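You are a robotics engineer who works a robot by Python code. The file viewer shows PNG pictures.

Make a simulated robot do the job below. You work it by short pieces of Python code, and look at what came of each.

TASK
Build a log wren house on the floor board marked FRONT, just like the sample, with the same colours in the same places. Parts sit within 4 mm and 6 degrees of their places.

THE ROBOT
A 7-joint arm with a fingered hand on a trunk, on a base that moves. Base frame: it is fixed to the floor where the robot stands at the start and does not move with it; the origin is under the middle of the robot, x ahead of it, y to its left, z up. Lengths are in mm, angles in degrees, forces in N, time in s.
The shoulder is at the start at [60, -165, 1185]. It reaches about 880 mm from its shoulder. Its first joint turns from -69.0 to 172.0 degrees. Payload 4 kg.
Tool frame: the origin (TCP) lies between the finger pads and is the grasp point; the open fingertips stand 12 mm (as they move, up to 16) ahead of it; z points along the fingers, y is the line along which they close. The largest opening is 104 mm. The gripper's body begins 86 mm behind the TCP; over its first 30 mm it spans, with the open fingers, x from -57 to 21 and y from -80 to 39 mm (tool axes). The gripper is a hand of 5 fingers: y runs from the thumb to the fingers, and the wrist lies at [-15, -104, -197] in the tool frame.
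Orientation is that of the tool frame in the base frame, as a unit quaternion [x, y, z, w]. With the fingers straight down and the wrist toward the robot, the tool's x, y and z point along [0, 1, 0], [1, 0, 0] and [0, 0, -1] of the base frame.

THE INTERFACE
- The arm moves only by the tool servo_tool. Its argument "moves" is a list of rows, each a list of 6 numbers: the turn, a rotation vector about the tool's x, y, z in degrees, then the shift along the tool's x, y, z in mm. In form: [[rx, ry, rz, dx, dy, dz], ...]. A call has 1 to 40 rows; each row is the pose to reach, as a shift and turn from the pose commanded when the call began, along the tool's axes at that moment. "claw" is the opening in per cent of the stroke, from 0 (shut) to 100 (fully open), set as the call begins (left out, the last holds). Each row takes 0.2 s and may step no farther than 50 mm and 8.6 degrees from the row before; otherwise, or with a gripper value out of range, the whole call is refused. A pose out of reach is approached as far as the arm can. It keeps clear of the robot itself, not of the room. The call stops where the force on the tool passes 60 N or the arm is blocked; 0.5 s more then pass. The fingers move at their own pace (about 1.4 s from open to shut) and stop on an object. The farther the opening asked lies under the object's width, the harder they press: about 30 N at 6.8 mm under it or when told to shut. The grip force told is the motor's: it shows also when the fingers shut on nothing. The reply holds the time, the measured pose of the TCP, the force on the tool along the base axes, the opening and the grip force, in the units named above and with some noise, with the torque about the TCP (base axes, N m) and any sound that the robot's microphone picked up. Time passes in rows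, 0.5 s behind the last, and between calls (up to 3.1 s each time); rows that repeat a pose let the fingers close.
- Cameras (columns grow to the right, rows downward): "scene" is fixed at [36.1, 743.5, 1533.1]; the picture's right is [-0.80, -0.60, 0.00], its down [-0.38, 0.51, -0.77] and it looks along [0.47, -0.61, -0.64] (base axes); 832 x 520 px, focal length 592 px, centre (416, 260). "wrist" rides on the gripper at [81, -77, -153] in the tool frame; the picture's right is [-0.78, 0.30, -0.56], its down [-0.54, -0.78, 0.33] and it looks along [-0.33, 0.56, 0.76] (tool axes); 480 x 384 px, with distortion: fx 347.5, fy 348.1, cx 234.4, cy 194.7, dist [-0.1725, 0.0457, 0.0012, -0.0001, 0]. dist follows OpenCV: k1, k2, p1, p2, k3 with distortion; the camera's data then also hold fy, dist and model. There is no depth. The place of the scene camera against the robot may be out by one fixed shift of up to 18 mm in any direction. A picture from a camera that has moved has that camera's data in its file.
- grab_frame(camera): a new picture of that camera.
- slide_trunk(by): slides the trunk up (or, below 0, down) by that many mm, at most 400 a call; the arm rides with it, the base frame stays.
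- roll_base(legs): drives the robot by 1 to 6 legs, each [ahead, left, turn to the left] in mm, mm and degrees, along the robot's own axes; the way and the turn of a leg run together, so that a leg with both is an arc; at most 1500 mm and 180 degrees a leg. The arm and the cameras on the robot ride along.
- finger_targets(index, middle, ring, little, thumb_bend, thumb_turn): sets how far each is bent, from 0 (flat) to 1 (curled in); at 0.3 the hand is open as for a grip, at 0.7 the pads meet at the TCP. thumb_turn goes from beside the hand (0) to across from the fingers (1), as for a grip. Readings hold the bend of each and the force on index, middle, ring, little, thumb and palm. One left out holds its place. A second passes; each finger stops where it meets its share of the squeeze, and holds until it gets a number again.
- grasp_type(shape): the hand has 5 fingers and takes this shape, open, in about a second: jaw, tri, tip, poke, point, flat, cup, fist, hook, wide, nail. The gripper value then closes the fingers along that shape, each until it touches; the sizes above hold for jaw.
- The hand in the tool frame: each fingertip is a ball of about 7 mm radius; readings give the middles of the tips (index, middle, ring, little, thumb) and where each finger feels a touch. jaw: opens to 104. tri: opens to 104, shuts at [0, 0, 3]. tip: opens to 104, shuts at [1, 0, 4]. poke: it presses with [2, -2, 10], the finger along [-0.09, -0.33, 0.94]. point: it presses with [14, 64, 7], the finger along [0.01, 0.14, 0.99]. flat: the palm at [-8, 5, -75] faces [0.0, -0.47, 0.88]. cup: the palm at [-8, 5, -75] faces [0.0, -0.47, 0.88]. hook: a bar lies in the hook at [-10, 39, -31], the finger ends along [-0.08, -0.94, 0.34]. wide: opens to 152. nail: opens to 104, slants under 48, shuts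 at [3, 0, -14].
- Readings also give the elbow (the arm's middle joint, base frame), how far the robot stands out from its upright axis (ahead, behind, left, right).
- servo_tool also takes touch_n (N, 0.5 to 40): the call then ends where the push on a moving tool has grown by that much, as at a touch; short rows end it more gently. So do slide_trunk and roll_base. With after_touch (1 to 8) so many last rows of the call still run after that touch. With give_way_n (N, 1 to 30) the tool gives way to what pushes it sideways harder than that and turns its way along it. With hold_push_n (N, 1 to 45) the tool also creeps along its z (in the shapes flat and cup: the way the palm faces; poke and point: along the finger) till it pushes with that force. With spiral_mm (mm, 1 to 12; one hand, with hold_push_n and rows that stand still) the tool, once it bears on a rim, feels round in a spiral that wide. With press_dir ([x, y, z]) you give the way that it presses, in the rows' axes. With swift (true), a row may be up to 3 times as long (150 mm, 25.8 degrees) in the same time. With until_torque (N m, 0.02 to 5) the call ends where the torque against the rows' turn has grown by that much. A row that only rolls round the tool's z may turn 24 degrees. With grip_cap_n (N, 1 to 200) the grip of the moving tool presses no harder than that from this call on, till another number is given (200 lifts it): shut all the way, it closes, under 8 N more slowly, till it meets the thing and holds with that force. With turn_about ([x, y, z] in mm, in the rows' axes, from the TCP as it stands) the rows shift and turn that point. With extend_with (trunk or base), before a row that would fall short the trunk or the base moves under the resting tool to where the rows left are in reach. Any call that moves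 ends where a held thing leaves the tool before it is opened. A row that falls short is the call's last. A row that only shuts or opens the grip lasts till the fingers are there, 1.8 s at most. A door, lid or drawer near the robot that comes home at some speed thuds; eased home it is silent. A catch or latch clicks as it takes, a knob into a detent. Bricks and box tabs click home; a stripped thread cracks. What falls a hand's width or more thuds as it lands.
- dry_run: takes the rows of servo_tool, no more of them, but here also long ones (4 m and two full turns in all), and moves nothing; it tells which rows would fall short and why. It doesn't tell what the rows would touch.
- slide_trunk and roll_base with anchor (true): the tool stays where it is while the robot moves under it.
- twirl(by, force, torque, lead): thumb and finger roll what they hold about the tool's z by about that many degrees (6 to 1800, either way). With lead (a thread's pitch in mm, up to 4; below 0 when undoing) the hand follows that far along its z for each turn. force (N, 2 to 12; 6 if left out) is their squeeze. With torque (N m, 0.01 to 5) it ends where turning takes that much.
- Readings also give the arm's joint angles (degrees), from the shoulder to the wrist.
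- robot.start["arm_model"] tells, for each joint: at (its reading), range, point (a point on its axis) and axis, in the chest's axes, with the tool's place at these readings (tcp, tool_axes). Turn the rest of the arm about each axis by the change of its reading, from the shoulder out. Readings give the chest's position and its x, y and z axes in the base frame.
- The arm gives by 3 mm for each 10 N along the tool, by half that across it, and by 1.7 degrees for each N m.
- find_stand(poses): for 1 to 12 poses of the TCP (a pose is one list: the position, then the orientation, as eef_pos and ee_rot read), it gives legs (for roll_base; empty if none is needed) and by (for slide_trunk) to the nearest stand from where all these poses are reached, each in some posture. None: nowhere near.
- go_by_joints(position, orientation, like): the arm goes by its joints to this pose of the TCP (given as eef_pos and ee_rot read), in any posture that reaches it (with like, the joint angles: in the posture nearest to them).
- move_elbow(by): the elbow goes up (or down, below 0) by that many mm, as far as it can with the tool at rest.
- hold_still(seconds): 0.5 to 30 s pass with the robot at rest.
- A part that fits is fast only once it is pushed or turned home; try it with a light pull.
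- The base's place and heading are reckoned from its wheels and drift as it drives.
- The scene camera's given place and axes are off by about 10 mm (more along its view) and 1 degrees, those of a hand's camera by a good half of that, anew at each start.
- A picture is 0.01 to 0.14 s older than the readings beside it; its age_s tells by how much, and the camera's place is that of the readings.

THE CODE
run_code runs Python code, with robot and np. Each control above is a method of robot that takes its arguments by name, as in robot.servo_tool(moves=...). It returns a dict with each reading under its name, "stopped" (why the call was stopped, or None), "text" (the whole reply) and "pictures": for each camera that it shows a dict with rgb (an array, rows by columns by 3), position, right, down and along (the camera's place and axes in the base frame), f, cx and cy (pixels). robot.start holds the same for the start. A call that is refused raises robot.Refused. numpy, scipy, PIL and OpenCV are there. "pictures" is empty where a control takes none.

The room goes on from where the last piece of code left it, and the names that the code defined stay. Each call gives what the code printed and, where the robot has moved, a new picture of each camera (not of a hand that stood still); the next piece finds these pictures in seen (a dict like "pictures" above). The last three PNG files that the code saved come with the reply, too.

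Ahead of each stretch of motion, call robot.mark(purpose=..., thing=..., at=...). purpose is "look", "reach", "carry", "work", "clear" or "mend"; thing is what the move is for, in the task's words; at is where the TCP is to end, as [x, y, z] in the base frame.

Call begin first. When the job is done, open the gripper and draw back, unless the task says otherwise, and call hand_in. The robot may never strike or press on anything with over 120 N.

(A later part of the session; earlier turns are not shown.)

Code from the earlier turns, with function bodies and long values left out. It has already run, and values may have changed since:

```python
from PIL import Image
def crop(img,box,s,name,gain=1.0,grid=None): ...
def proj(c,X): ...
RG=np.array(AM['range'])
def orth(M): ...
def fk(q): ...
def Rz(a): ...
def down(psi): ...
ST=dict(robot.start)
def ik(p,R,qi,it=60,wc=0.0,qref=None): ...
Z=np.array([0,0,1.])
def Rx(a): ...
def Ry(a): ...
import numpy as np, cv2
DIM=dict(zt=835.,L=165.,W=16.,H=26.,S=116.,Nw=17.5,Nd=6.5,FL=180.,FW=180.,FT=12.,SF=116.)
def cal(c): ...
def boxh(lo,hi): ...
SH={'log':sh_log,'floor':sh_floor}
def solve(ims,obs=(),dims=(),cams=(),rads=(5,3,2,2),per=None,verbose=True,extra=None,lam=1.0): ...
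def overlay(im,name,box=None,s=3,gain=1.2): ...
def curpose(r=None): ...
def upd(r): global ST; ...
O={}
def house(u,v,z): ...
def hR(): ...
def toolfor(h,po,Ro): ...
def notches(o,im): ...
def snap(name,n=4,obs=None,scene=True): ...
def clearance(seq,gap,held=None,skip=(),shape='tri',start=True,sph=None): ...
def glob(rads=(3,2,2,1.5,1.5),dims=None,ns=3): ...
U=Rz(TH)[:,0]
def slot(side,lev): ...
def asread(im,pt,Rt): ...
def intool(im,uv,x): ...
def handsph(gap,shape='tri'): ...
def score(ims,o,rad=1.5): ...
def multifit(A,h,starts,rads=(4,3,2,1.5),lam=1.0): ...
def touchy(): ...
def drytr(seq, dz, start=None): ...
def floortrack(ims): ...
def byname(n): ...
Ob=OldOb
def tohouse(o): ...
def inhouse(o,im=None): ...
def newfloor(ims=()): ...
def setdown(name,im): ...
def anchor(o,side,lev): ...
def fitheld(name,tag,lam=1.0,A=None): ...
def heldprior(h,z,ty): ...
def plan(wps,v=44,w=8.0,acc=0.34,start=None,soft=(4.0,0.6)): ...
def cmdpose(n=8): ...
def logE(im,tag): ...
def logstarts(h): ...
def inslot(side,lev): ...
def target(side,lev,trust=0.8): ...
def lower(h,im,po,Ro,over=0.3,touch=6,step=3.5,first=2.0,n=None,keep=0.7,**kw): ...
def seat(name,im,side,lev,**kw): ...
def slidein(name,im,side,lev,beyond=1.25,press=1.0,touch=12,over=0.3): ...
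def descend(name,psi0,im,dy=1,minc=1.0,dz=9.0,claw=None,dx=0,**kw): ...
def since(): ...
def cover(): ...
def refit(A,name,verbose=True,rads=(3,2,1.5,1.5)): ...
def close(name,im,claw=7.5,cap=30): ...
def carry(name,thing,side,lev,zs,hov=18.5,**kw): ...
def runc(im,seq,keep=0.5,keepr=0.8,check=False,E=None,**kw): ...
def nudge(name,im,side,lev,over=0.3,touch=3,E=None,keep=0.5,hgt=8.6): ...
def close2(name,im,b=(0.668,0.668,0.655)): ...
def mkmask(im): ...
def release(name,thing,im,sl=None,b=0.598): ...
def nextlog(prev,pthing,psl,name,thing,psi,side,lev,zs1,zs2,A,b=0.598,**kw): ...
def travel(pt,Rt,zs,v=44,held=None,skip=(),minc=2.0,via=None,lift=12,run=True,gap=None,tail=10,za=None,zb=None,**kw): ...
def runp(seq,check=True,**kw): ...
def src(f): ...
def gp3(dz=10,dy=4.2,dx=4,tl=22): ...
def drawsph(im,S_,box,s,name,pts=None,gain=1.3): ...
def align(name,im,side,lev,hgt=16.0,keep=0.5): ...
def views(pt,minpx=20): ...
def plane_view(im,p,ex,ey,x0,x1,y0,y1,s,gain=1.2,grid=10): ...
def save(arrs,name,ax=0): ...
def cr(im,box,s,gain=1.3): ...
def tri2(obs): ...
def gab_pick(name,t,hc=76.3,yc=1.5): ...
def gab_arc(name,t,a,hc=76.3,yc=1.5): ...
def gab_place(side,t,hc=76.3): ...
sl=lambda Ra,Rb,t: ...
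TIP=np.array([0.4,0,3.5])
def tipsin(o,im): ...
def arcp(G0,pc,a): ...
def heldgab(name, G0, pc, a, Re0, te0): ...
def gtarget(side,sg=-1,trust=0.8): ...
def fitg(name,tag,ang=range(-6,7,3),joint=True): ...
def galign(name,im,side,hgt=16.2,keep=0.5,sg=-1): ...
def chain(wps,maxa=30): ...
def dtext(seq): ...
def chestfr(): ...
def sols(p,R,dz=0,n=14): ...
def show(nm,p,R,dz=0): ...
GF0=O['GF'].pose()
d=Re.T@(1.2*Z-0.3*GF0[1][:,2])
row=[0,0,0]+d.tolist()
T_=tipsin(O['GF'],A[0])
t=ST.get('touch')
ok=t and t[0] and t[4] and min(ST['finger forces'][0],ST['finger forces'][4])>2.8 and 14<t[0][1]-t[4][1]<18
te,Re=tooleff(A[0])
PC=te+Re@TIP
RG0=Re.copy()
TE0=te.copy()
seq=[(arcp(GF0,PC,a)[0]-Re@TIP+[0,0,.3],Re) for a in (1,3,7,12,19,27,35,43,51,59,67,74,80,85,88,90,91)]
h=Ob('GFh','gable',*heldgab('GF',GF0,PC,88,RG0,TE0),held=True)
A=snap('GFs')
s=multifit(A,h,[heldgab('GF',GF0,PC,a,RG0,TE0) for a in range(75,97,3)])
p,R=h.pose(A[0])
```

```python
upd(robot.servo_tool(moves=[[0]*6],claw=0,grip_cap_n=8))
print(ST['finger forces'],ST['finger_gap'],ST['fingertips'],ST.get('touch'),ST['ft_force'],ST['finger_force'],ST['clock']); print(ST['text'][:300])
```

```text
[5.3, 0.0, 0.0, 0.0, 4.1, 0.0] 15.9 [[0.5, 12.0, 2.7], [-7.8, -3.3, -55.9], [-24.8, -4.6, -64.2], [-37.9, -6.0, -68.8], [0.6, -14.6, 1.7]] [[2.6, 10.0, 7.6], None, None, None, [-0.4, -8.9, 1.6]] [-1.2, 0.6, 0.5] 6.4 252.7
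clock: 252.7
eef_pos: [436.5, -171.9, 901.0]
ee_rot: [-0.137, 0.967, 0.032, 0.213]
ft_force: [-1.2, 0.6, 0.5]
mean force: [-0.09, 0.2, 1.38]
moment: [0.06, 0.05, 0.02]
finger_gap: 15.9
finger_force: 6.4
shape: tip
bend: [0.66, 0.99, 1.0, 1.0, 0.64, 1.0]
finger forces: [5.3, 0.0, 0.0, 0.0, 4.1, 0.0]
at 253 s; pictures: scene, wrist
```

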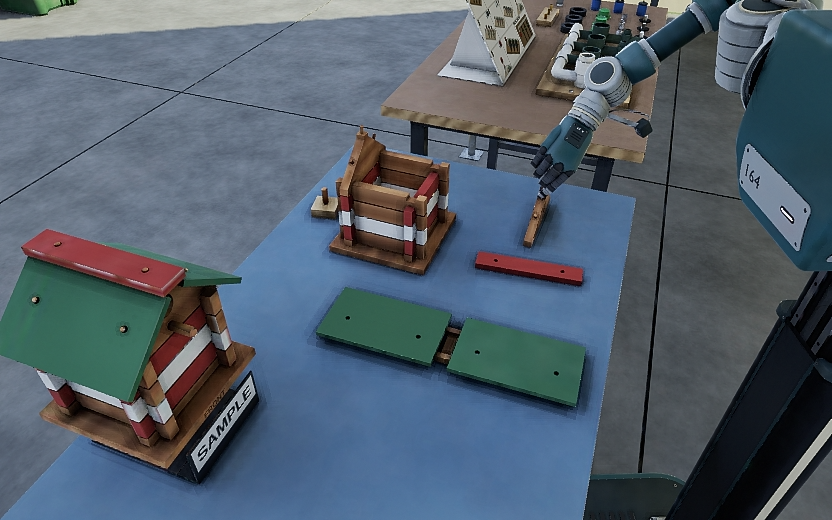

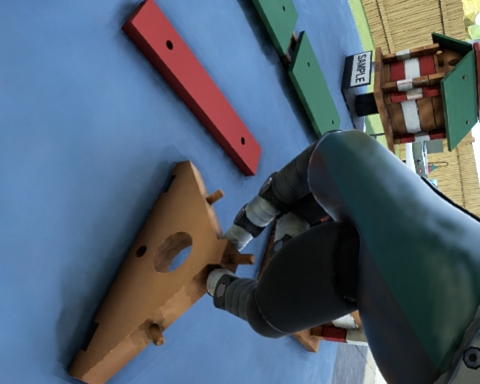

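```python
po,Ro=gtarget('F'); h=O['GF']; pt,Rt=toolfor(h,po,Ro); p,R=curpose()
w=[(p+[0,0,20],R),(p+[0,0,90]+20*U,sl(R,Rt,.2)),(np.r_[(p*.55+pt*.45)[:2],pt[2]+45],sl(R,Rt,.7)),(pt+[0,0,50]-10*U,Rt),(pt+[0,0,32],Rt),(pt+[0,0,20],Rt)]
seq=plan(w,start=(p,R),v=32,w=6.5,acc=.22,soft=(2.5,.45)); cl=clearance(seq,16,h,shape='tip'); print(len(seq),cl,dtext(seq))
assert min(v[0] for v in cl.values())>2.5
runp(seq); print(ST['finger forces'],ST['fingertips'],ST.get('touch'))
A=fitg('GF','p')
overlay(A[0],'w.png',s=2.5); overlay(A[1],'s.png',(300,50,500,280),5)
```

```text
target [[-59.48, 59.91, 0.0], [-59.54, -59.83, 0.0]]
17 {'B4': (6.0, np.float64(17.0), 56), 'B5': (6.0, np.float64(17.0), 53), 'R3': (22.1, np.float64(17.0), 305), 'B1': (38.0, np.float64(17.0), 66)} every row is in reach
  ran 17 rows; exec err uvz [-1.1 -0.4 -0.4] [ 0.06 -0.19  0.06] F [0.5, -0.3, -0.7] q [ 39.  98. -48. 114. 113. -40. -68.] 
[5.9, 0.0, 0.0, 0.0, 5.9, 0.0] [[0.5, 12.0, 2.7], [-7.9, -2.2, -58.8], [-24.0, -4.3, -66.0], [-36.9, -5.7, -70.4], [0.7, -13.9, 2.6]] [[1.6, 6.8, 4.1], None, None, None, [-0.2, -9.6, 2.9]]
rms {'wGFp': (0.27, 409), 'sGFp': (0.22, 193)}
score 151 notches [-60.06 -60.69 134.42] [-58.36  59.28 132.47] up [-1.32  0.95] tips [[-12.5, 0.9, 77.2], [13.4, 1.1, 76.8]] sd [0.16 0.28 0.45 0.   0.   0.  ] floor [639.42  33.43] 16.26
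E GFp [ 0.62  0.66 -1.15  0.07 -0.04 -0.02  0.41 -0.63 -1.44]
at 257 s; pictures: scene, wrist, w.png, s.png
```

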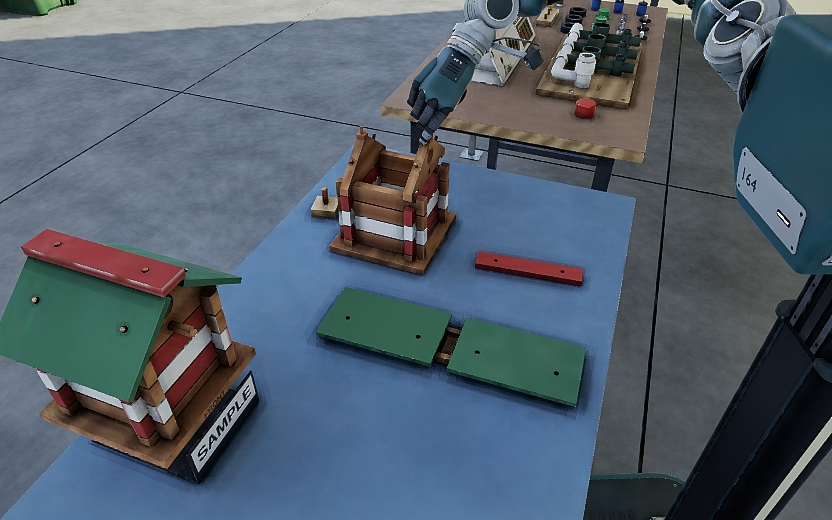

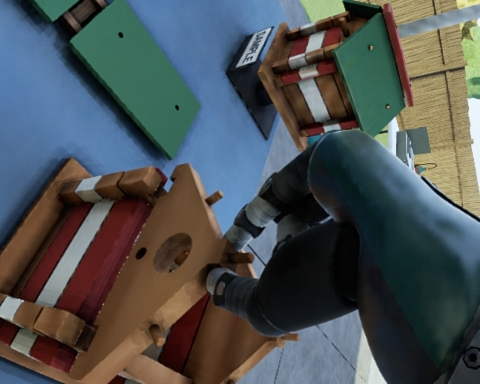

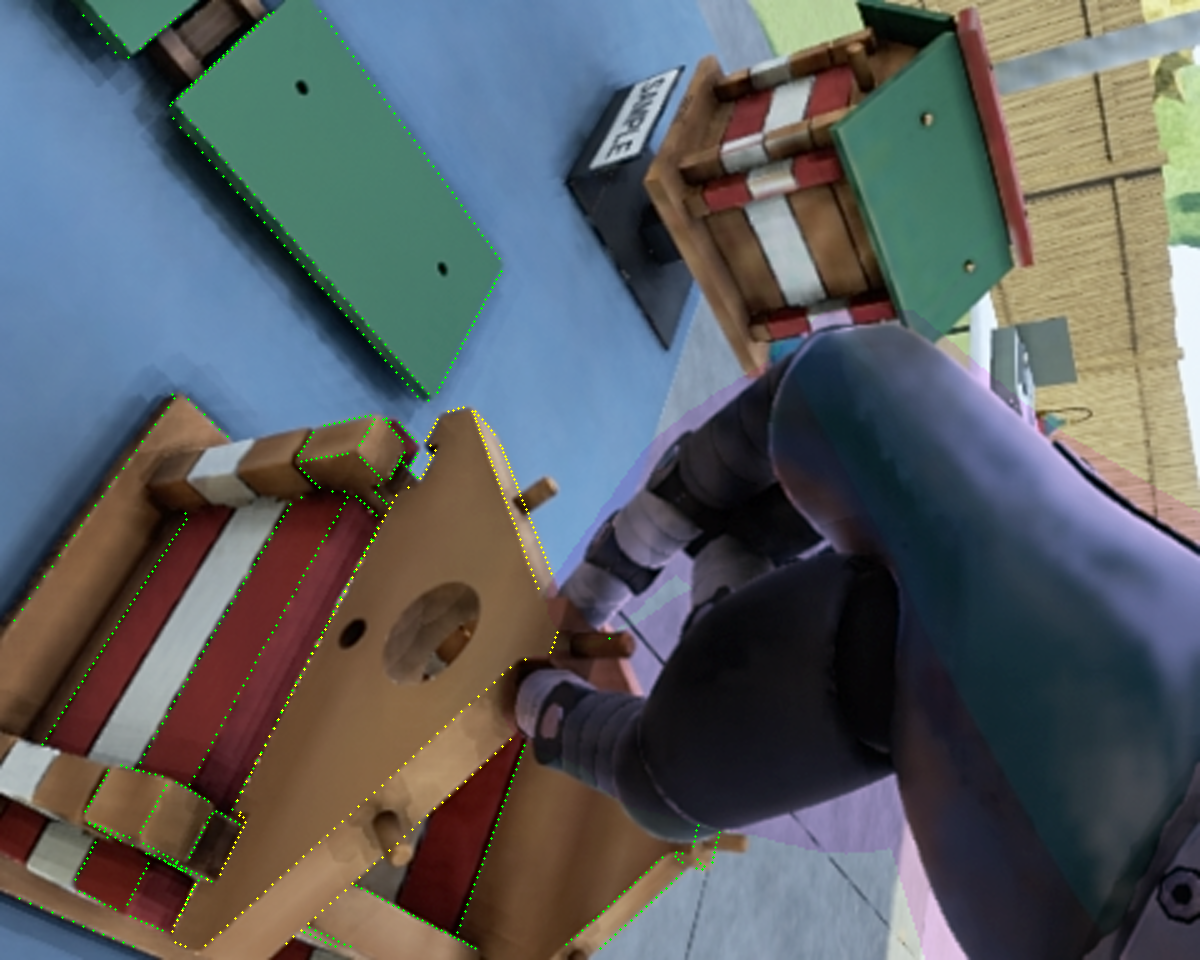

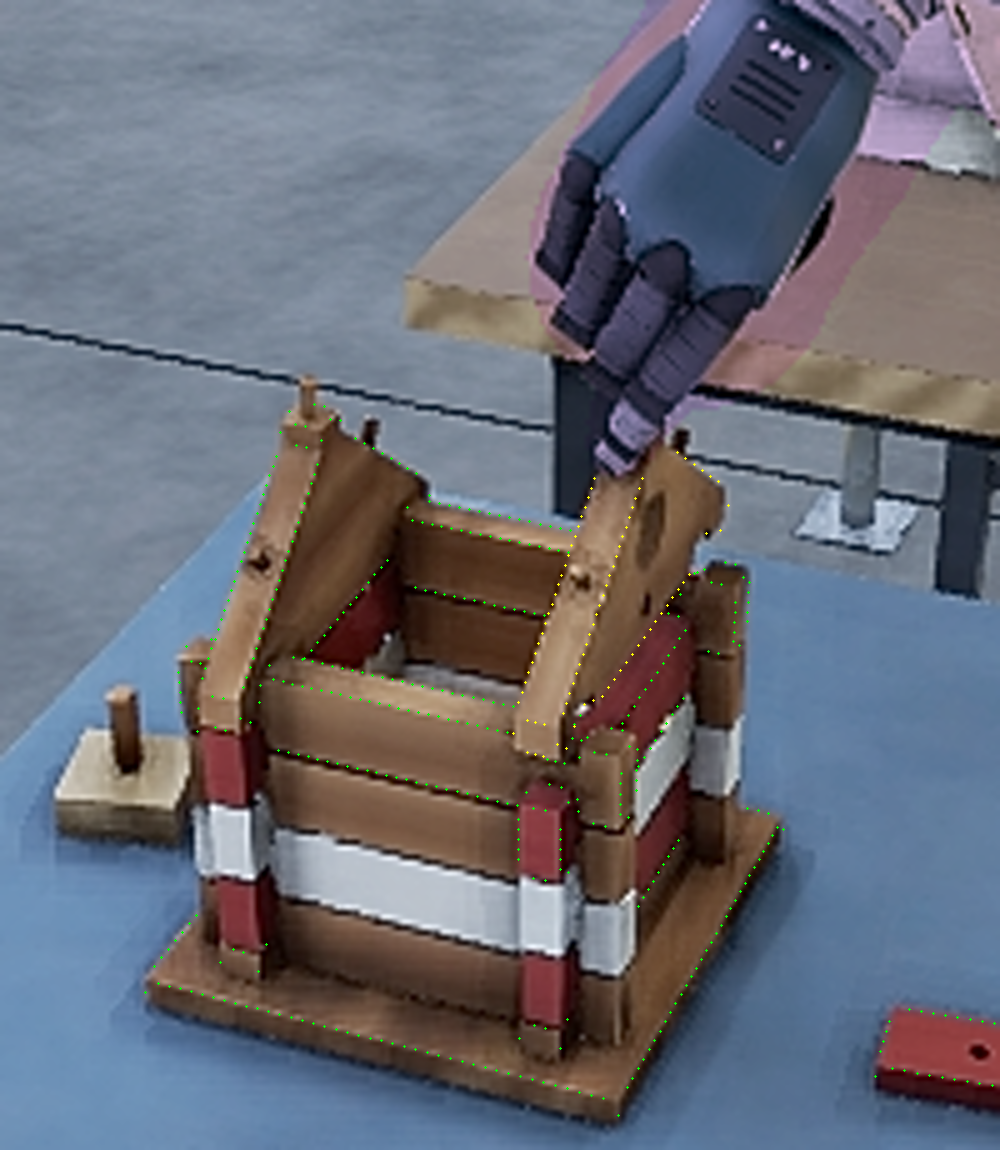

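```python
A=galign('GF',A[0],'F',hgt=15.2,keep=0.5)
a,b,n=notches(O['GF'],A[0]); err=max(abs(a[0]+59.5),abs(b[0]+59.5)); print(err)
if err<1.3:
    po,Ro=gtarget('F'); lower(O['GF'],A[0],po,Ro,touch=2,keep=0.5,first=0.6,step=2.6,over=0.5)
    A=fitg('GF','d',ang=(-3,0,3)); print(ST['finger forces'],ST['fingertips'],ST.get('touch'))
overlay(A[0],'w.png',s=2.5)
```

```text
target [[-59.5, 59.82, 0.0], [-59.65, -59.97, 0.0]]
  ran 2 F [0.2, -0.8, -1.2] M [0.0, 0.0, 0.02] 
rms {'wGFq': (0.22, 426), 'sGFq': (0.2, 197)}
score 170 notches [-59.75 -59.65 129.39] [-58.84  60.34 128.45] up [-0.63  0.45] tips [[-12.3, 1.0, 77.2], [13.6, 1.4, 76.7]] sd [0.14 0.29 0.46 0.   0.   0.  ] floor [639.39  33.46] 16.28
E GFq [ 0.39  1.36 -0.6  -0.27  0.05 -0.18  0.52  1.63 -0.36]
0.6561837649615896
target [[-59.44, 59.81, 0.0], [-59.61, -59.94, 0.0]]
  ran 8 F [-0.5, -0.2, -0.2] M [-0.01, -0.02, -0.01] 
rms {'wGFd': (0.21, 426), 'sGFd': (0.21, 194)}
score 145 notches [-59.43 -59.8  113.68] [-59.1   60.2  113.63] up [-0.14  0.02] tips [[-11.8, 0.5, 77.6], [14.1, 1.0, 77.0]] sd [0.16 0.35 0.52 0.01 0.   0.  ] floor [639.35  33.44] 16.29
E GFd [ 0.17  0.6   0.61 -0.11  0.23 -0.07  0.24  0.25  0.15]
[5.7, 0.1, 0.0, 0.0, 5.7, 0.0] [[0.5, 12.0, 2.7], [-7.9, -2.2, -58.8], [-24.0, -4.3, -66.0], [-36.9, -5.7, -70.4], [0.7, -13.9, 2.6]] [[0.6, 7.7, 4.1], None, None, None, [-0.5, -9.0, 2.3]]
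at 260 s; pictures: scene, wrist, w.png
```

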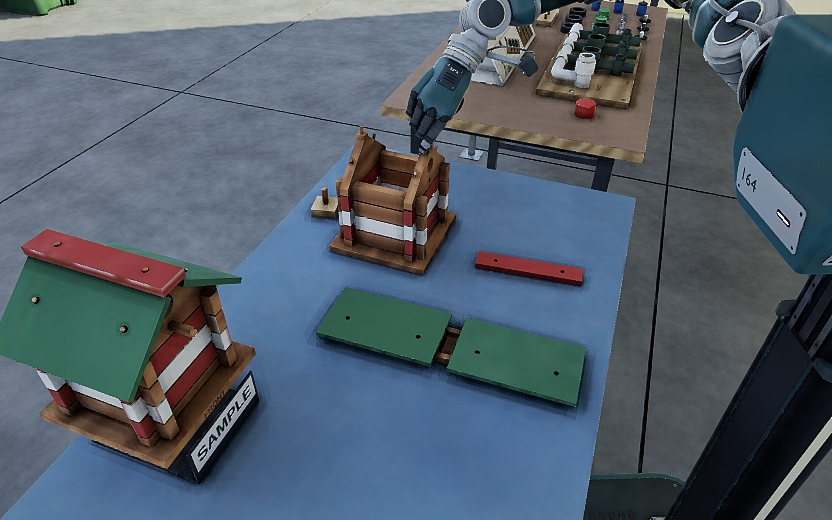

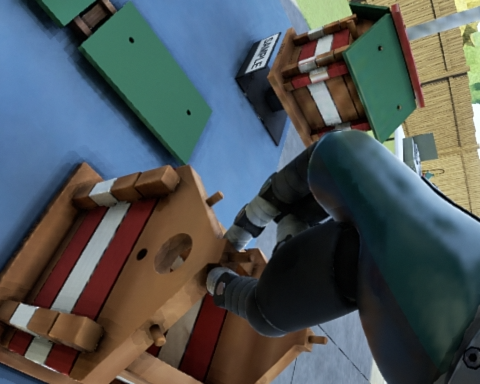

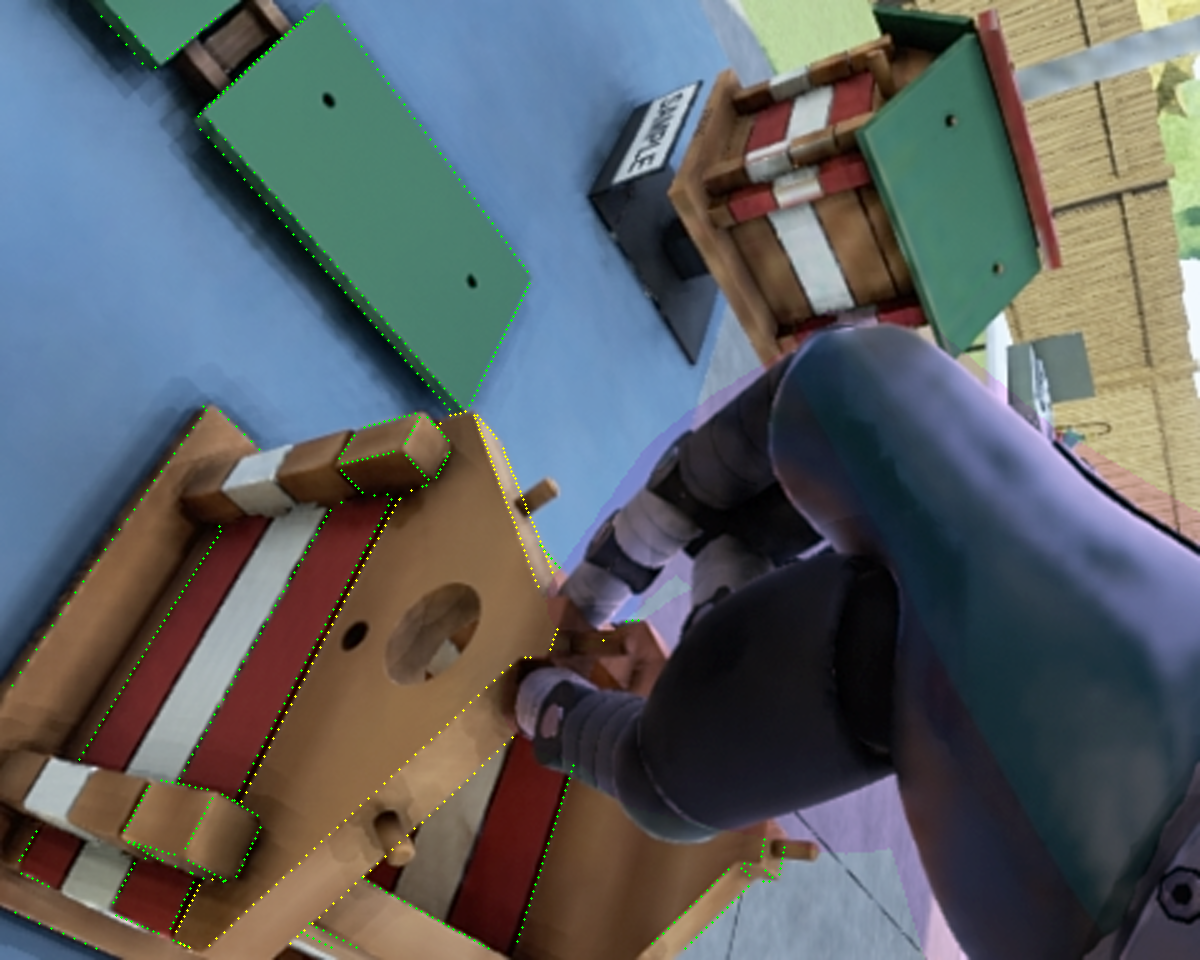

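```python
o=setdown('GF',A[0]); o.R=Rz(-90)@np.eye(3); o.p=np.array([-59.5,0.0,113.5]); o.anchor=(o.p.copy(),o.R.copy(),[.7,.7,1.0,.012,.012,.006]); o.slot=('F',3)
_shg=SH['gable']
def sh_gable2(D):
    E,N,w,occ=_shg(D); return E,N,w,occ+[boxh([-3.5,-3.5,79],[3.5,3.5,94]),boxh([-54,-3.5,40],[-42,3.5,55]),boxh([42,-3.5,40],[54,3.5,55])]
SH['gable']=sh_gable2
O['holder'].p=np.array([799.,61,0.]) if O['holder'].zf else np.array([799.,61,820.]); print(vars(O['holder']))
cp,cR=chestfr(); qn=np.array(ST['joint angles']); PT0=np.array([797.6,61.3,874.7])
res=[]
for ps_ in (35,50,65,80,95,107):
  for a in (-10,0,10,20):
    for b in (-20,-10,0,10):
        R=down(ps_)@Ry(-a)@Rx(b); p=PT0-[0,0,7]-R@TIP
        cl=clearance([(p+[0,0,45],R),(p,R)],30,start=False,skip=('holder',)); c=min(v[0] for k,v in cl.items() if k!='table')
        wr=p+R@[-15,-104,-197]; j6=wr+R@Rx(0)@np.zeros(3)
        q,e,pts=ik(cR.T@(p-cp),cR.T@R,[56,74,-51,84,107,-62,-40],40,0.2)
        res.append((ps_,a,b,c,round(e,1),int(q[3]),int(np.min(np.minimum(q-RG[:,0],RG[:,1]-q)))))
for r in sorted([r for r in res if r[4]<2 and r[3]>12],key=lambda r:-(min(r[3],30)+min(r[5],45)*.5))[:25]: print(r)
```

```text
{'name': 'holder', 'kind': 'holder', 'p': array([799.,  61., 820.]), 'R': array([[ 0.84, -0.54,  0.  ],
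       [ 0.54,  0.84,  0.  ],
       [ 0.  ,  0.  ,  1.  ]]), 'zf': None, 'held': False, 'fit': False, 'free': [0, 1, 2, 3, 4, 5]}
(35, 0, 10, 13.5, np.float64(0.0), 40, 38)
(35, -10, 10, 12.5, np.float64(0.0), 27, 25)
at 260 s; pictures: none, as the robot has not moved
```

```python
res=[]
for ps_ in (17,35,50,65,80,95,107):
  for a in (-20,-10,0,10):
    for b in (-20,-10,0,10,20):
        R=down(ps_)@Ry(-a)@Rx(b); p=PT0-[0,0,7]-R@TIP
        cl=clearance([(p+[0,0,45],R),(p,R)],30,start=False,skip=('holder',)); k,c=min(((k,v[0]) for k,v in cl.items() if k!='table'),key=lambda x:x[1])
        if c<15: continue
        out=[]
        for dz in (0,-80,-160):
            q,e,pts=ik(cR.T@(p-cp-[0,0,dz]),cR.T@R,[56,74,-51,84,107,-62,-40],40,0.2)
            out.append((round(float(e)),int(q[3]),int(np.min(np.minimum(q-RG[:,0],RG[:,1]-q)))))
        res.append((ps_,a,b,k,c,out))
for r in res:
    if min(o[0] for o in r[5])<2 and r[4]<45: print(r)
```

```text
(17, -20, 20, 'GB', 35.9, [(20, 20, 18), (0, 21, 19), (0, 29, 27)])
(17, -10, 20, 'GB', 35.8, [(3, 8, 6), (0, 30, 28), (0, 35, 33)])
(17, 0, 20, 'GB', 22.1, [(0, 18, 16), (0, 34, 32), (0, 38, 35)])
(17, 10, 20, 'GB', 21.2, [(0, 22, 20), (0, 36, 34), (0, 40, 33)])
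(35, -20, 10, 'GB', 18.0, [(18, 19, 17), (0, 25, 23), (0, 33, 31)])
(35, -10, 20, 'GB', 33.9, [(30, 19, 17), (7, 13, 11), (0, 14, 12)])
(35, 0, 20, 'GB', 27.1, [(4, 4, 2), (0, 29, 27), (0, 34, 32)])
(35, 10, 20, 'GB', 21.2, [(0, 28, 26), (0, 39, 37), (0, 43, 36)])
(50, -20, 0, 'GB', 20.6, [(25, 19, 17), (0, 20, 18), (0, 32, 30)])
(50, 0, 20, 'GB', 19.8, [(17, 19, 17), (0, 21, 19), (0, 27, 25)])
(50, 10, 20, 'GB', 15.1, [(0, 29, 27), (0, 40, 38), (0, 44, 37)])
(65, -20, -20, 'GB', 17.2, [(38, 19, 17), (0, 11, 9), (0, 32, 30)])
(65, -20, -10, 'GB', 18.9, [(48, 19, 17), (20, 19, 17), (0, 10, 8)])
(95, 10, -20, 'GB', 16.4, [(42, 2, 0), (13, 2, 0), (0, 22, 20)])
(95, 10, -10, 'GB', 17.1, [(25, 19, 17), (0, 20, 18), (0, 32, 30)])
(107, 10, 0, 'GB', 18.0, [(34, 21, 19), (13, 18, 16), (0, 11, 9)])
at 260 s; pictures: none, as the robot has not moved
```

```python
def track(seq,q=None,wc=0.05):
    q=np.array(ST['joint angles'] if q is None else q,float); out=[]
    for p,R in seq:
        q,e,pts=ik(cR.T@(p-cp),cR.T@R,q,16,wc); out.append((q.copy(),e,pts@cR.T+cp))
    return out
def armclear(tr,r=50,skip=()):
    best=(1e9,)
    for i,(q,e,P_) in enumerate(tr):
        X=np.vstack([P_[3]+(P_[5]-P_[3])*t for t in np.linspace(0,1,12)]+[P_[6]])
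        for k,o in O.items():
            if o.held or k in skip: continue
            p,R=o.pose(); Xl=(X-p)@R
            for A_,b in SH[o.kind](DIM)[3]:
                e_=Xl@A_.T-b; d=np.where((e_.max(1)>0)&(len(b)==6),np.sqrt((np.maximum(e_,0)**2).sum(1)),e_.max(1)).min()-r
                if d<best[0]: best=(round(float(d),1),k,i)
        d=X[:,2].min()-r-820
        if d<best[0]: best=(round(float(d),1),'table',i)
    return best
p0,R0=curpose()
for ps_,a,b in ((35,0,10),(35,5,13),(40,5,13),(30,5,15)):
    Rp=down(ps_)@Ry(-a)@Rx(b); pp=PT0-[0,0,7]-Rp@TIP
    w=[(p0-15*R0[:,2],R0),(p0+[0,0,60]-20*U,R0),(house(60,-10,275),sl(R0,Rp,.6)),(pp+[0,0,215]+15*U,Rp),(pp+[0,0,90]+8*U,Rp),(pp+[0,0,40],Rp)]
    seq=plan(w,start=(p0,R0),soft=(6,.7)); full=seq+[(pp+[0,0,20],Rp),(pp,Rp)]
    tr=track(full); print(ps_,a,b,len(seq),{k:v[:2] for k,v in clearance(full,30,skip=('holder',)).items()},armclear(tr),tr[-1][0].round(),tr[-1][2][3].round(),dtext(full))
```

```text
35 0 10 17 {'GF': (5.1, np.float64(0.2)), 'GB': (13.5, np.float64(17.8)), 'B4': (32.1, np.float64(19.0)), 'table': (36.4, np.float64(19.0))} (4.9, 'GB', 18) [ 56.  44. -46.  41.  64. -57.  -8.] [ 463. -125. 1129.] every row is in reach
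35 5 13 17 {'GF': (5.1, np.float64(0.2)), 'GB': (16.5, np.float64(19.0)), 'table': (34.5, np.float64(19.0)), 'B4': (40.0, np.float64(19.0))} (8.6, 'GB', 18) [ 58.  42. -48.  40.  58. -59.  -5.] [ 466. -111. 1132.] every row is in reach
40 5 13 17 {'GF': (5.0, np.float64(0.2)), 'GB': (18.2, np.float64(17.0)), 'table': (34.5, np.float64(19.0)), 'B4': (38.8, np.float64(19.0))} (9.7, 'GB', 18) [ 58.  42. -48.  39.  61. -59. -12.] [ 466. -110. 1133.] every row is in reach
30 5 15 18 {'GF': (5.1, np.float64(0.2)), 'GB': (19.0, np.float64(20.0)), 'table': (33.8, np.float64(20.0)), 'B4': (43.3, np.float64(20.0))} (12.6, 'GB', 19) [ 60.  41. -50.  37.  56. -61.  -0.] [ 468.  -99. 1137.] every row is in reach
at 260 s; pictures: scene, wrist
```

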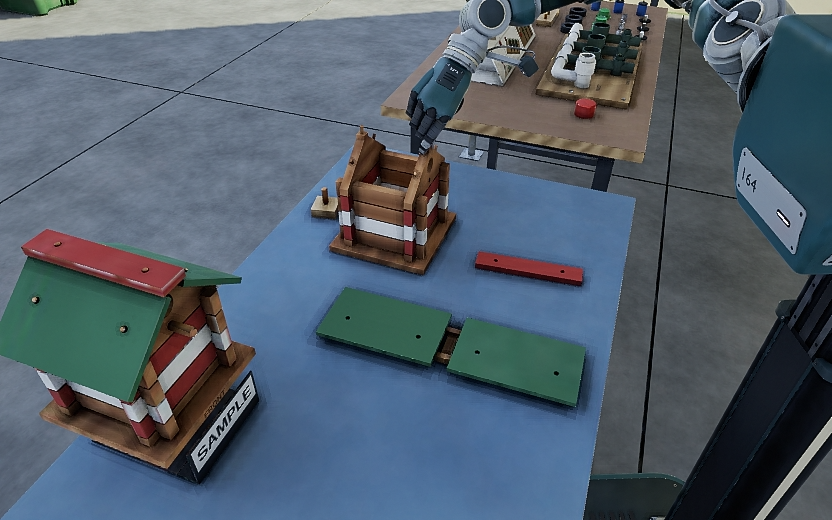

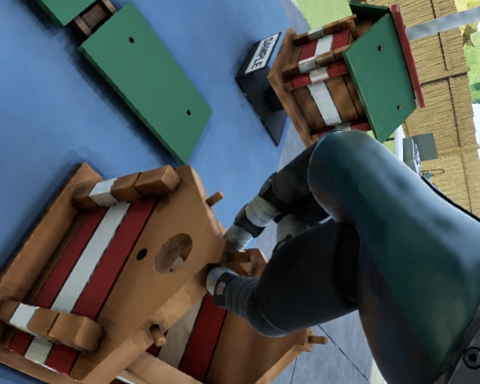

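```python
res=[]
for dz in (0,-70):
  cp_=cp.copy(); cp=cp+[0,0,dz]
  for ps_ in (20,35,50,65,80,95,107):
    for a in (-10,0,10,20):
      for b in (-10,0,10,15,20):
        R=down(ps_)@Ry(-a)@Rx(b); p=PT0-[0,0,7]-R@TIP
        cl=clearance([(p+[0,0,45],R),(p,R)],30,start=False,skip=('holder',)); k,c=min(((k,v[0]) for k,v in cl.items() if k!='table'),key=lambda x:x[1])
        if c<12: continue
        q,e,pts=ik(cR.T@(p-cp),cR.T@R,[58,42,-48,40,61,-59,-12],40,0.1)
        if e>1.5 or q[3]<20: continue
        ac=armclear([(q,e,pts@cR.T+cp)],r=48)
        res.append((min(c,ac[0]),dz,ps_,a,b,k,c,ac[:2],int(q[3])))
  cp=cp_
for r in sorted(res,reverse=True)[:22]: print(r)
S=A[1]; c=cal(S); P_=fk(np.array(ST['joint angles']))[2]@cR.T+cp
im=byname('sR3a'); st=im['st']; P_=fk(np.array(st['joint angles']))[2]@orth(np.array(st['chest axes'],float).reshape(3,3))+np.array(st['chest position'])
a=np.array(Image.fromarray(im['rgb']).crop((250,0,600,380)).resize((1050,1140),Image.BICUBIC)); c=cal(im)
for X in list(P_[3]+(P_[5]-P_[3])*t for t in np.linspace(0,1,6))+[P_[6]]:
    u,v=proj(c,X[None])[0]; cv2.circle(a,(int((u-250)*3),int(v*3)),int(48*c['f']/((X-c['position'])@c['along'])*3),(255,255,0),1)
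Image.fromarray(a).save('a.png')
```

```text
(32.1, -70, 20, -10, 20, 'GB', 38.1, (32.1, 'GB'), 25)
(22.8, -70, 35, 0, 20, 'GB', 27.1, (22.8, 'GB'), 27)
(20.8, 0, 35, 0, 15, 'GB', 22.8, (20.8, 'GB'), 29)
(20.8, -70, 35, 0, 15, 'GB', 22.8, (20.8, 'GB'), 40)
(19.0, -70, 20, 0, 20, 'GB', 23.0, (19.0, 'GB'), 32)
(18.6, -70, 35, -10, 15, 'GB', 18.6, (30.0, 'GB'), 27)
(17.2, 0, 20, -10, 15, 'GB', 23.5, (17.2, 'GB'), 28)
(17.2, -70, 20, -10, 15, 'GB', 23.5, (17.2, 'GB'), 40)
(15.5, 0, 20, 20, 20, 'GB', 21.0, (15.5, 'GB'), 23)
(15.5, 0, 20, 0, 15, 'GB', 21.0, (15.5, 'GB'), 35)
(15.5, -70, 20, 0, 15, 'GB', 21.0, (15.5, 'GB'), 44)
(15.1, 0, 50, 10, 20, 'GB', 15.1, (15.9, 'GB'), 29)
(15.1, 0, 20, 10, 20, 'GB', 21.2, (15.1, 'GB'), 23)
(14.4, 0, 35, 10, 20, 'GB', 21.2, (14.4, 'GB'), 28)
(12.5, 0, 35, -10, 10, 'GB', 12.5, (15.9, 'GB'), 27)
(12.5, -70, 35, -10, 10, 'GB', 12.5, (15.9, 'GB'), 39)
(9.6, -70, 50, 10, 20, 'GB', 15.1, (9.6, 'GB'), 40)
(8.0, 0, 35, 20, 20, 'GB', 14.5, (8.0, 'GB'), 36)
(7.9, 0, 35, 10, 15, 'GB', 12.0, (7.9, 'GB'), 40)
(7.3, 0, 20, 10, 15, 'GB', 13.9, (7.3, 'GB'), 38)
(7.1, -70, 35, 10, 20, 'GB', 21.2, (7.1, 'GB'), 39)
(7.0, 0, 20, 20, 15, 'GB', 17.0, (7.0, 'GB'), 38)
at 260 s; pictures: a.png
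```

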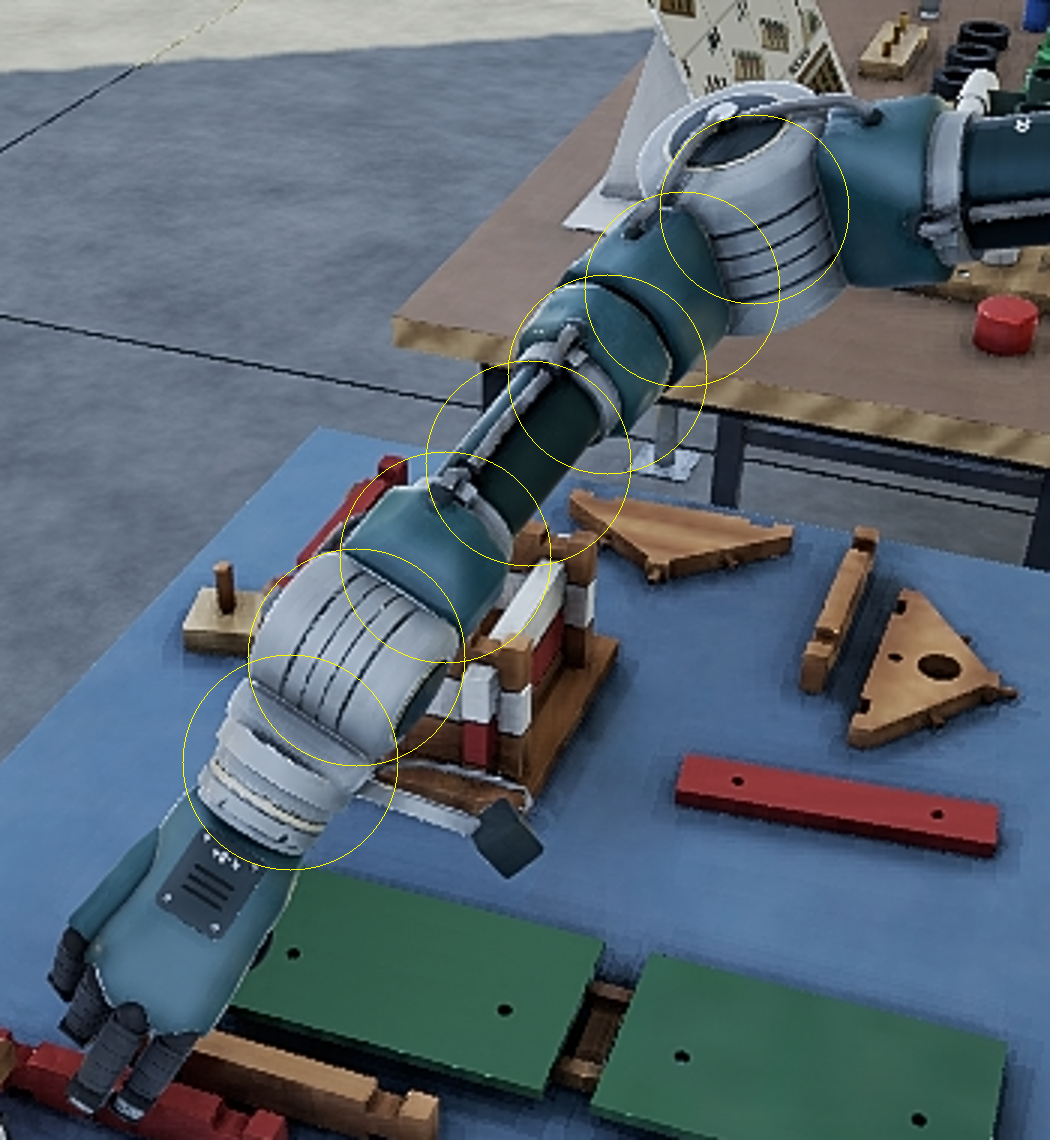

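```python
robot.mark(purpose='clear',thing='front gable',at=curpose()[0].tolist())
upd(robot.servo_tool(moves=[[0]*6],claw=28)); f=newfloor(); A=snap('GFr'); solve(A,[O['GF'],O['GB'],f],rads=(4,3,2,1.5),per=(0.7,0.002))
for g in ('GF','GB'):
    a,b,n=notches(O[g],A[0]); print(a.round(1),b.round(1),np.degrees(n[:2]).round(1))
print(ST['finger forces'],ST['finger_gap']); AGFr=A
assert max(notches(O['GF'],A[0])[0][2],notches(O['GF'],A[0])[1][2])<115.5 and max(ST['finger forces'])<1
p0,R0=curpose(); cp,cR=chestfr()
Rp=down(35)@Rx(14); GP=np.array([-2.8,1.0,3.6]); pp=PT0-[0,0,7]-Rp@GP
w=[(p0-15*R0[:,2],R0),(p0+[0,0,60]-20*U,R0),(house(60,-10,270),sl(R0,Rp,.6)),(pp+[0,0,205]+12*U,Rp),(pp+[0,0,90]+6*U,Rp),(pp+[0,0,40],Rp)]
seq=plan(w,start=(p0,R0),soft=(6,.7)); full=seq+[(pp+[0,0,20],Rp),(pp,Rp)]
tr=track(full); cl=clearance(full,29,skip=('holder',)); ac=armclear(tr,48); t=dtext(full); print(len(seq),cl,ac,t)
assert t.startswith('every') and ac[0]>12 and cl['GB'][0]>15
robot.mark(purpose='reach',thing='perch',at=pp.tolist()); runp(seq)
upd(robot.finger_targets(index=0.605,middle=0.605,thumb_bend=0.605)); print(ST['fingertips'],ST['finger forces'],ST['elbow'])
A=snap('Pa'); solve(A,[],rads=(3,2),per=(0.8,0.002))
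overlay(A[0],'w.png',s=2.5); overlay(A[1],'s.png',(260,20,520,260),4)
```

```text
rms {'wGFr': (0.22, 407), 'sGFr': (0.21, 193)}
[-59.1 -60.3 113.4] [-59.4  59.7 113.1] [0.3 0.1]
[ 60.7 -60.5 113.7] [ 60.4  59.5 113.2] [0.1 0.2]
[0.0, 0.1, 0.0, 0.0, 0.0, 0.1] 29.4
17 {'GF': (5.6, np.float64(0.2), 0), 'GB': (22.6, np.float64(17.0), 24), 'table': (35.4, np.float64(19.0), 0), 'B4': (39.5, np.float64(19.0), 22)} (16.2, 'GB', 17) every row is in reach
  ran 17 rows; exec err uvz [0.6 1.7 0.5] [-0.07  0.12 -0.01] F [0.0, -1.5, 0.4] q [ 60.  45. -45.  44.  61. -66.  -5.] 
[[5.2, 19.9, 2.5], [-10.1, -2.5, -37.6], [-25.0, -7.1, -55.6], [-35.9, -7.9, -62.6], [0.3, -21.2, 3.4]] [0.0, 0.0, 0.0, 0.1, 0.1, 0.1] [468.6, -125.2, 1146.7]
rms {'wPa': (0.42, 30), 'sPa': (0.24, 206)}
at 267 s; pictures: scene, wrist, w.png, s.png
```

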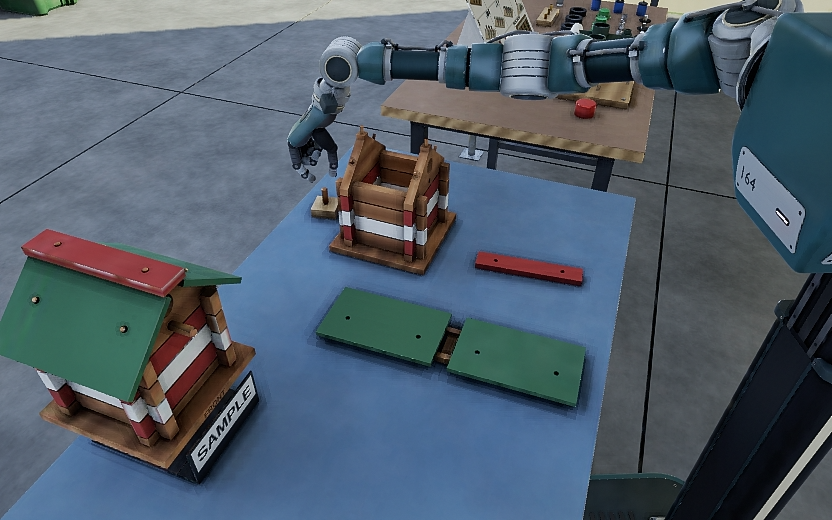

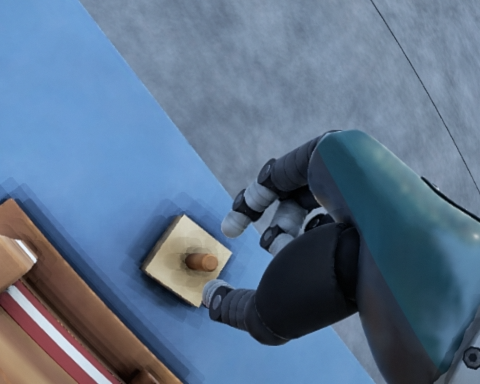

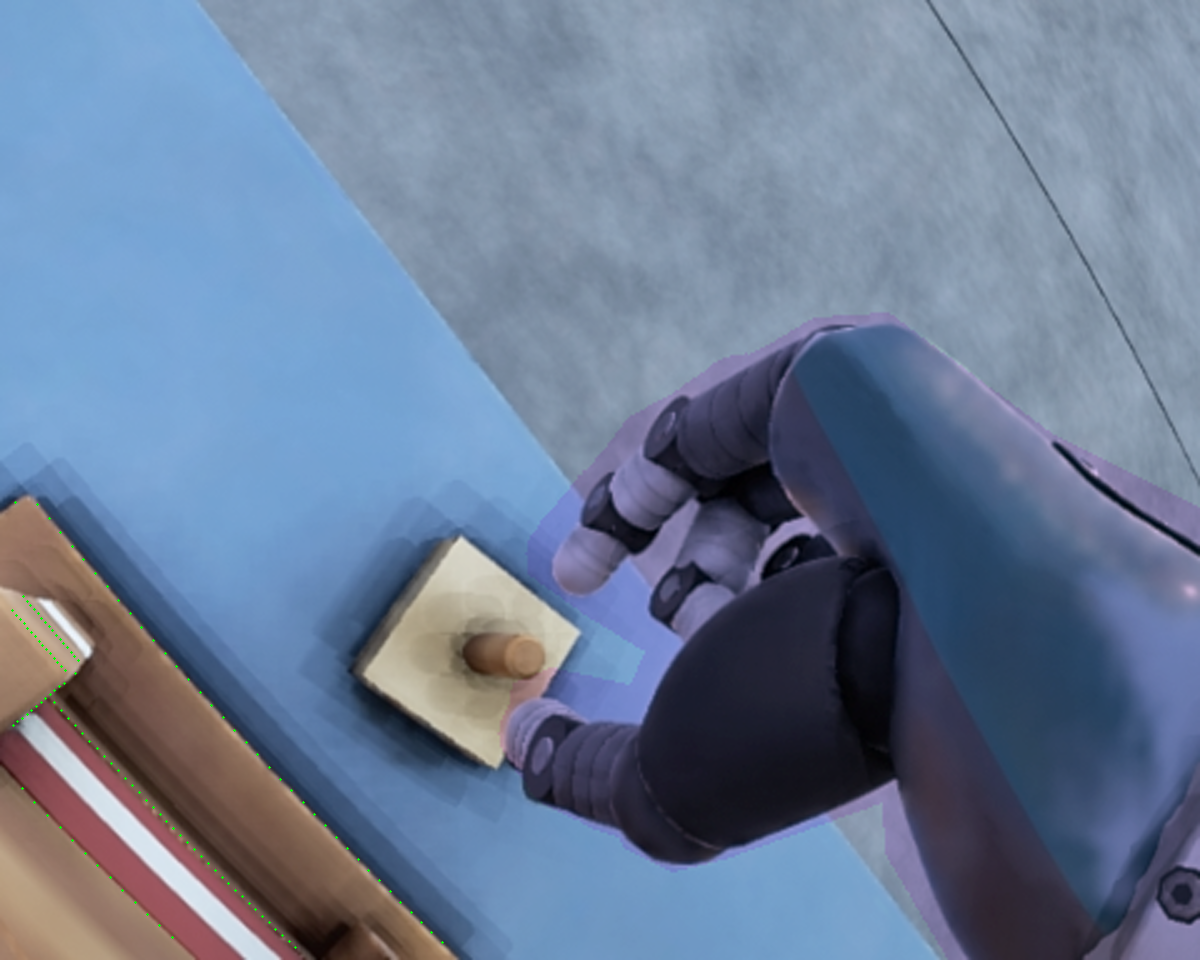

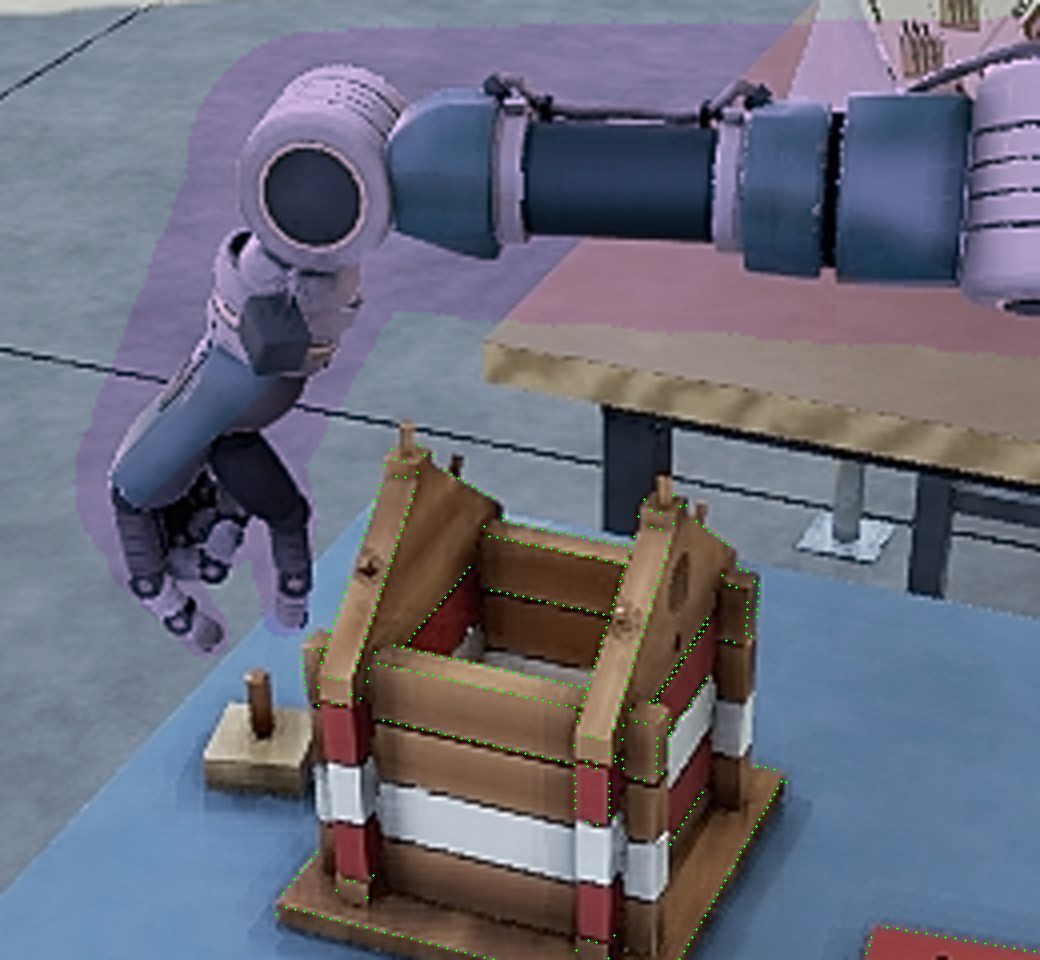

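```python
print(ST['text'][:1200])
crop(A[0]['rgb'],(200,130,380,350),5,'w.png',gain=1.8)
w=A[0]; s=A[1]
print(tri2([(w,(209.2,262.2)),(s,(324.0,188.8)),(byname('wup1'),(213.0,196.7))]))
print(tri2([(w,(193.5,261.0)),(s,(324.6,202)),(byname('wup1'),(195.5,206.8))]))
```

```text
clock: 266.9
eef_pos: [795.6, 65.0, 913.0]
ee_rot: [0.458, 0.881, -0.107, -0.056]
ft_force: [-0.6, 0.1, -0.5]
mean force: [-0.38, -0.04, -0.12]
moment: [-0.03, 0.01, -0.01]
finger_gap: 26.1
finger_force: 0.1
shape: fingers
bend: [0.61, 0.87, 0.95, 0.96, 0.59, 1.0]
finger forces: [0.0, 0.0, 0.0, 0.1, 0.1, 0.1]
fingertips: [[5.2, 19.9, 2.5], [-10.1, -2.5, -37.6], [-25.0, -7.1, -55.6], [-35.9, -7.9, -62.6], [0.3, -21.2, 3.4]]
joint angles: [59.5, 44.7, -44.9, 43.8, 61.4, -66.1, -5.5]
elbow: [468.6, -125.2, 1146.7]
trunk travel left (down, up): [-757.0, 153.0]
robot x, y, heading: [0.4, 2.6, 39.4]
stands out: [717.0, 240.0, 240.0, 521.0]
chest position: [5.9, -0.6, 1261.2]
chest axes: [[0.7719, 0.6357, -0.003], [-0.6357, 0.7719, 0.0037], [0.0046, -0.001, 1.0]]
(array([797.51,  60.79, 874.57]), [0.05, 0.27, 0.17])
(array([799.32,  59.99, 841.3 ]), [0.4, 0.91, 0.54])
at 267 s; pictures: w.png
```

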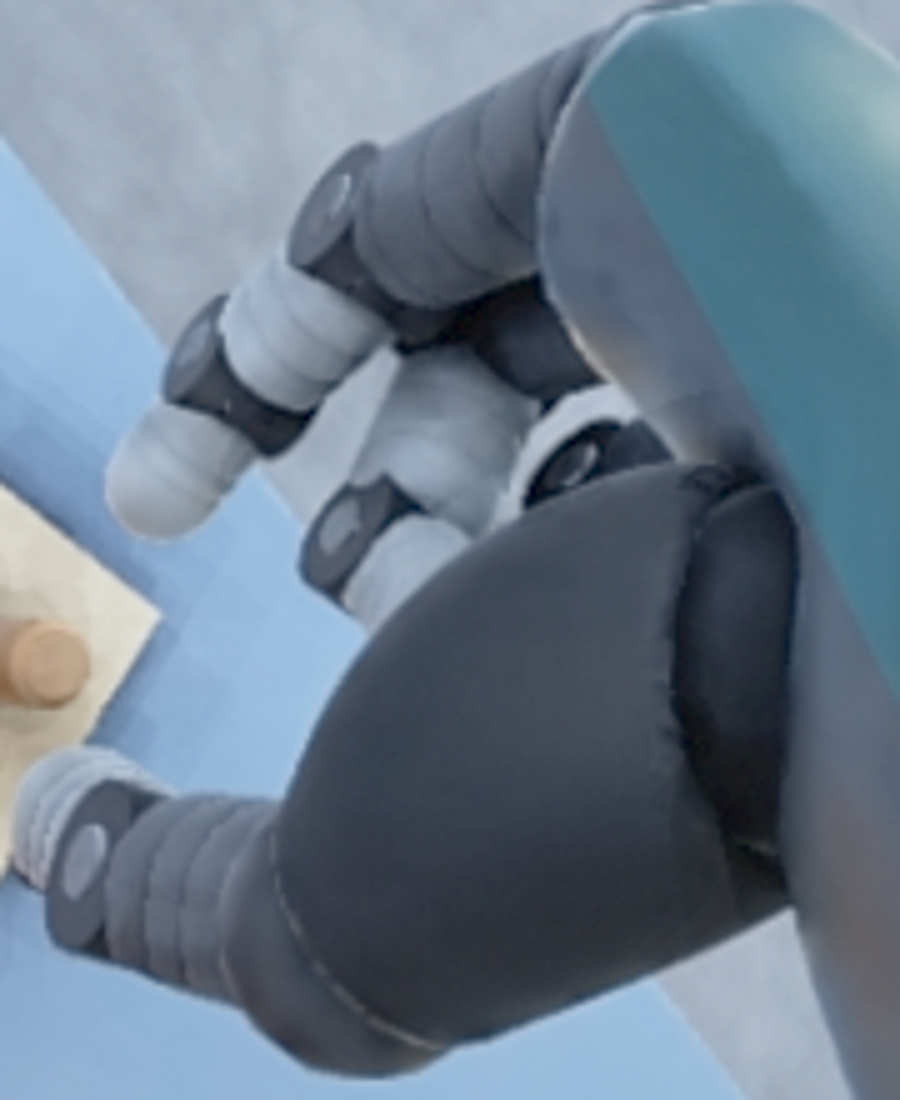

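```python
PT0=np.array([797.5,60.8,874.6]); pp=PT0-[0,0,7.5]-Rp@GP; st=tooleff(A[0])
print(clearance([st,st],104,start=False,skip=('holder',)))
upd(robot.grasp_type(shape='tri')); print(ST['fingertips'],ST['bend'])
assert ST['fingertips'][1][2]>-5
A=snap('Pa2'); solve(A,[],rads=(3,2),per=(0.8,0.002),verbose=False); st=tooleff(A[0])
seq=plan([(pp+[0,0,30],Rp),(pp+[0,0,14],Rp),(pp,Rp)],v=12,start=st,acc=.6,soft=(3,.7)); print(len(seq))
runc(A[0],seq,keep=.6,check=True,claw=27); print(ST['fingertips'],ST['finger forces'],ST['finger_gap'],ST['elbow'])
A=snap('Pg'); solve(A,[],rads=(3,2),per=(0.8,0.002)); te,Re=tooleff(A[0]); print('perch top in tool',(Re.T@(PT0-te)).round(1),'grip level',(Re.T@(PT0-[0,0,7.5]-te)).round(1))
crop(A[0]['rgb'],(130,170,330,350),5,'w.png',gain=1.4,grid=10); overlay(A[1],'s.png',(260,20,520,260),4)
```

```text
{'B4': (16.5, np.float64(0.2), 13), 'B1': (19.3, np.float64(0.2), 11), 'GB': (22.7, np.float64(0.2), 13), 'R4': (23.4, np.float64(0.2), 13)}
[[7.8, 58.0, 2.6], [-9.5, 53.5, 2.9], [-25.0, -7.1, -55.6], [-35.9, -7.9, -62.6], [0.0, -59.5, 1.4]] [0.32, 0.34, 0.95, 0.96, 0.34, 0.97]
5
E wPa2 [ 0.71  1.48 -0.37 -0.06  0.35 -0.12  1.02  1.49 -0.64]
  ran 5 F [0.1, -0.4, 0.0] M [-0.04, 0.0, 0.0] 
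[[8.2, 25.0, 3.8], [-8.2, 24.3, 4.2], [-25.0, -7.2, -55.8], [-35.9, -7.9, -62.6], [0.5, -24.9, 2.8]] [0.0, 0.1, 0.1, 0.1, 0.0, 0.0] 34.6 [465.9, -107.5, 1135.0]
rms {'wPg': (0.28, 33), 'sPg': (0.24, 205)}
perch top in tool [-3.1 -1.5 -3.2] grip level [-3.1  0.4  4.1]
at 270 s; pictures: scene, wrist, w.png, s.png
```

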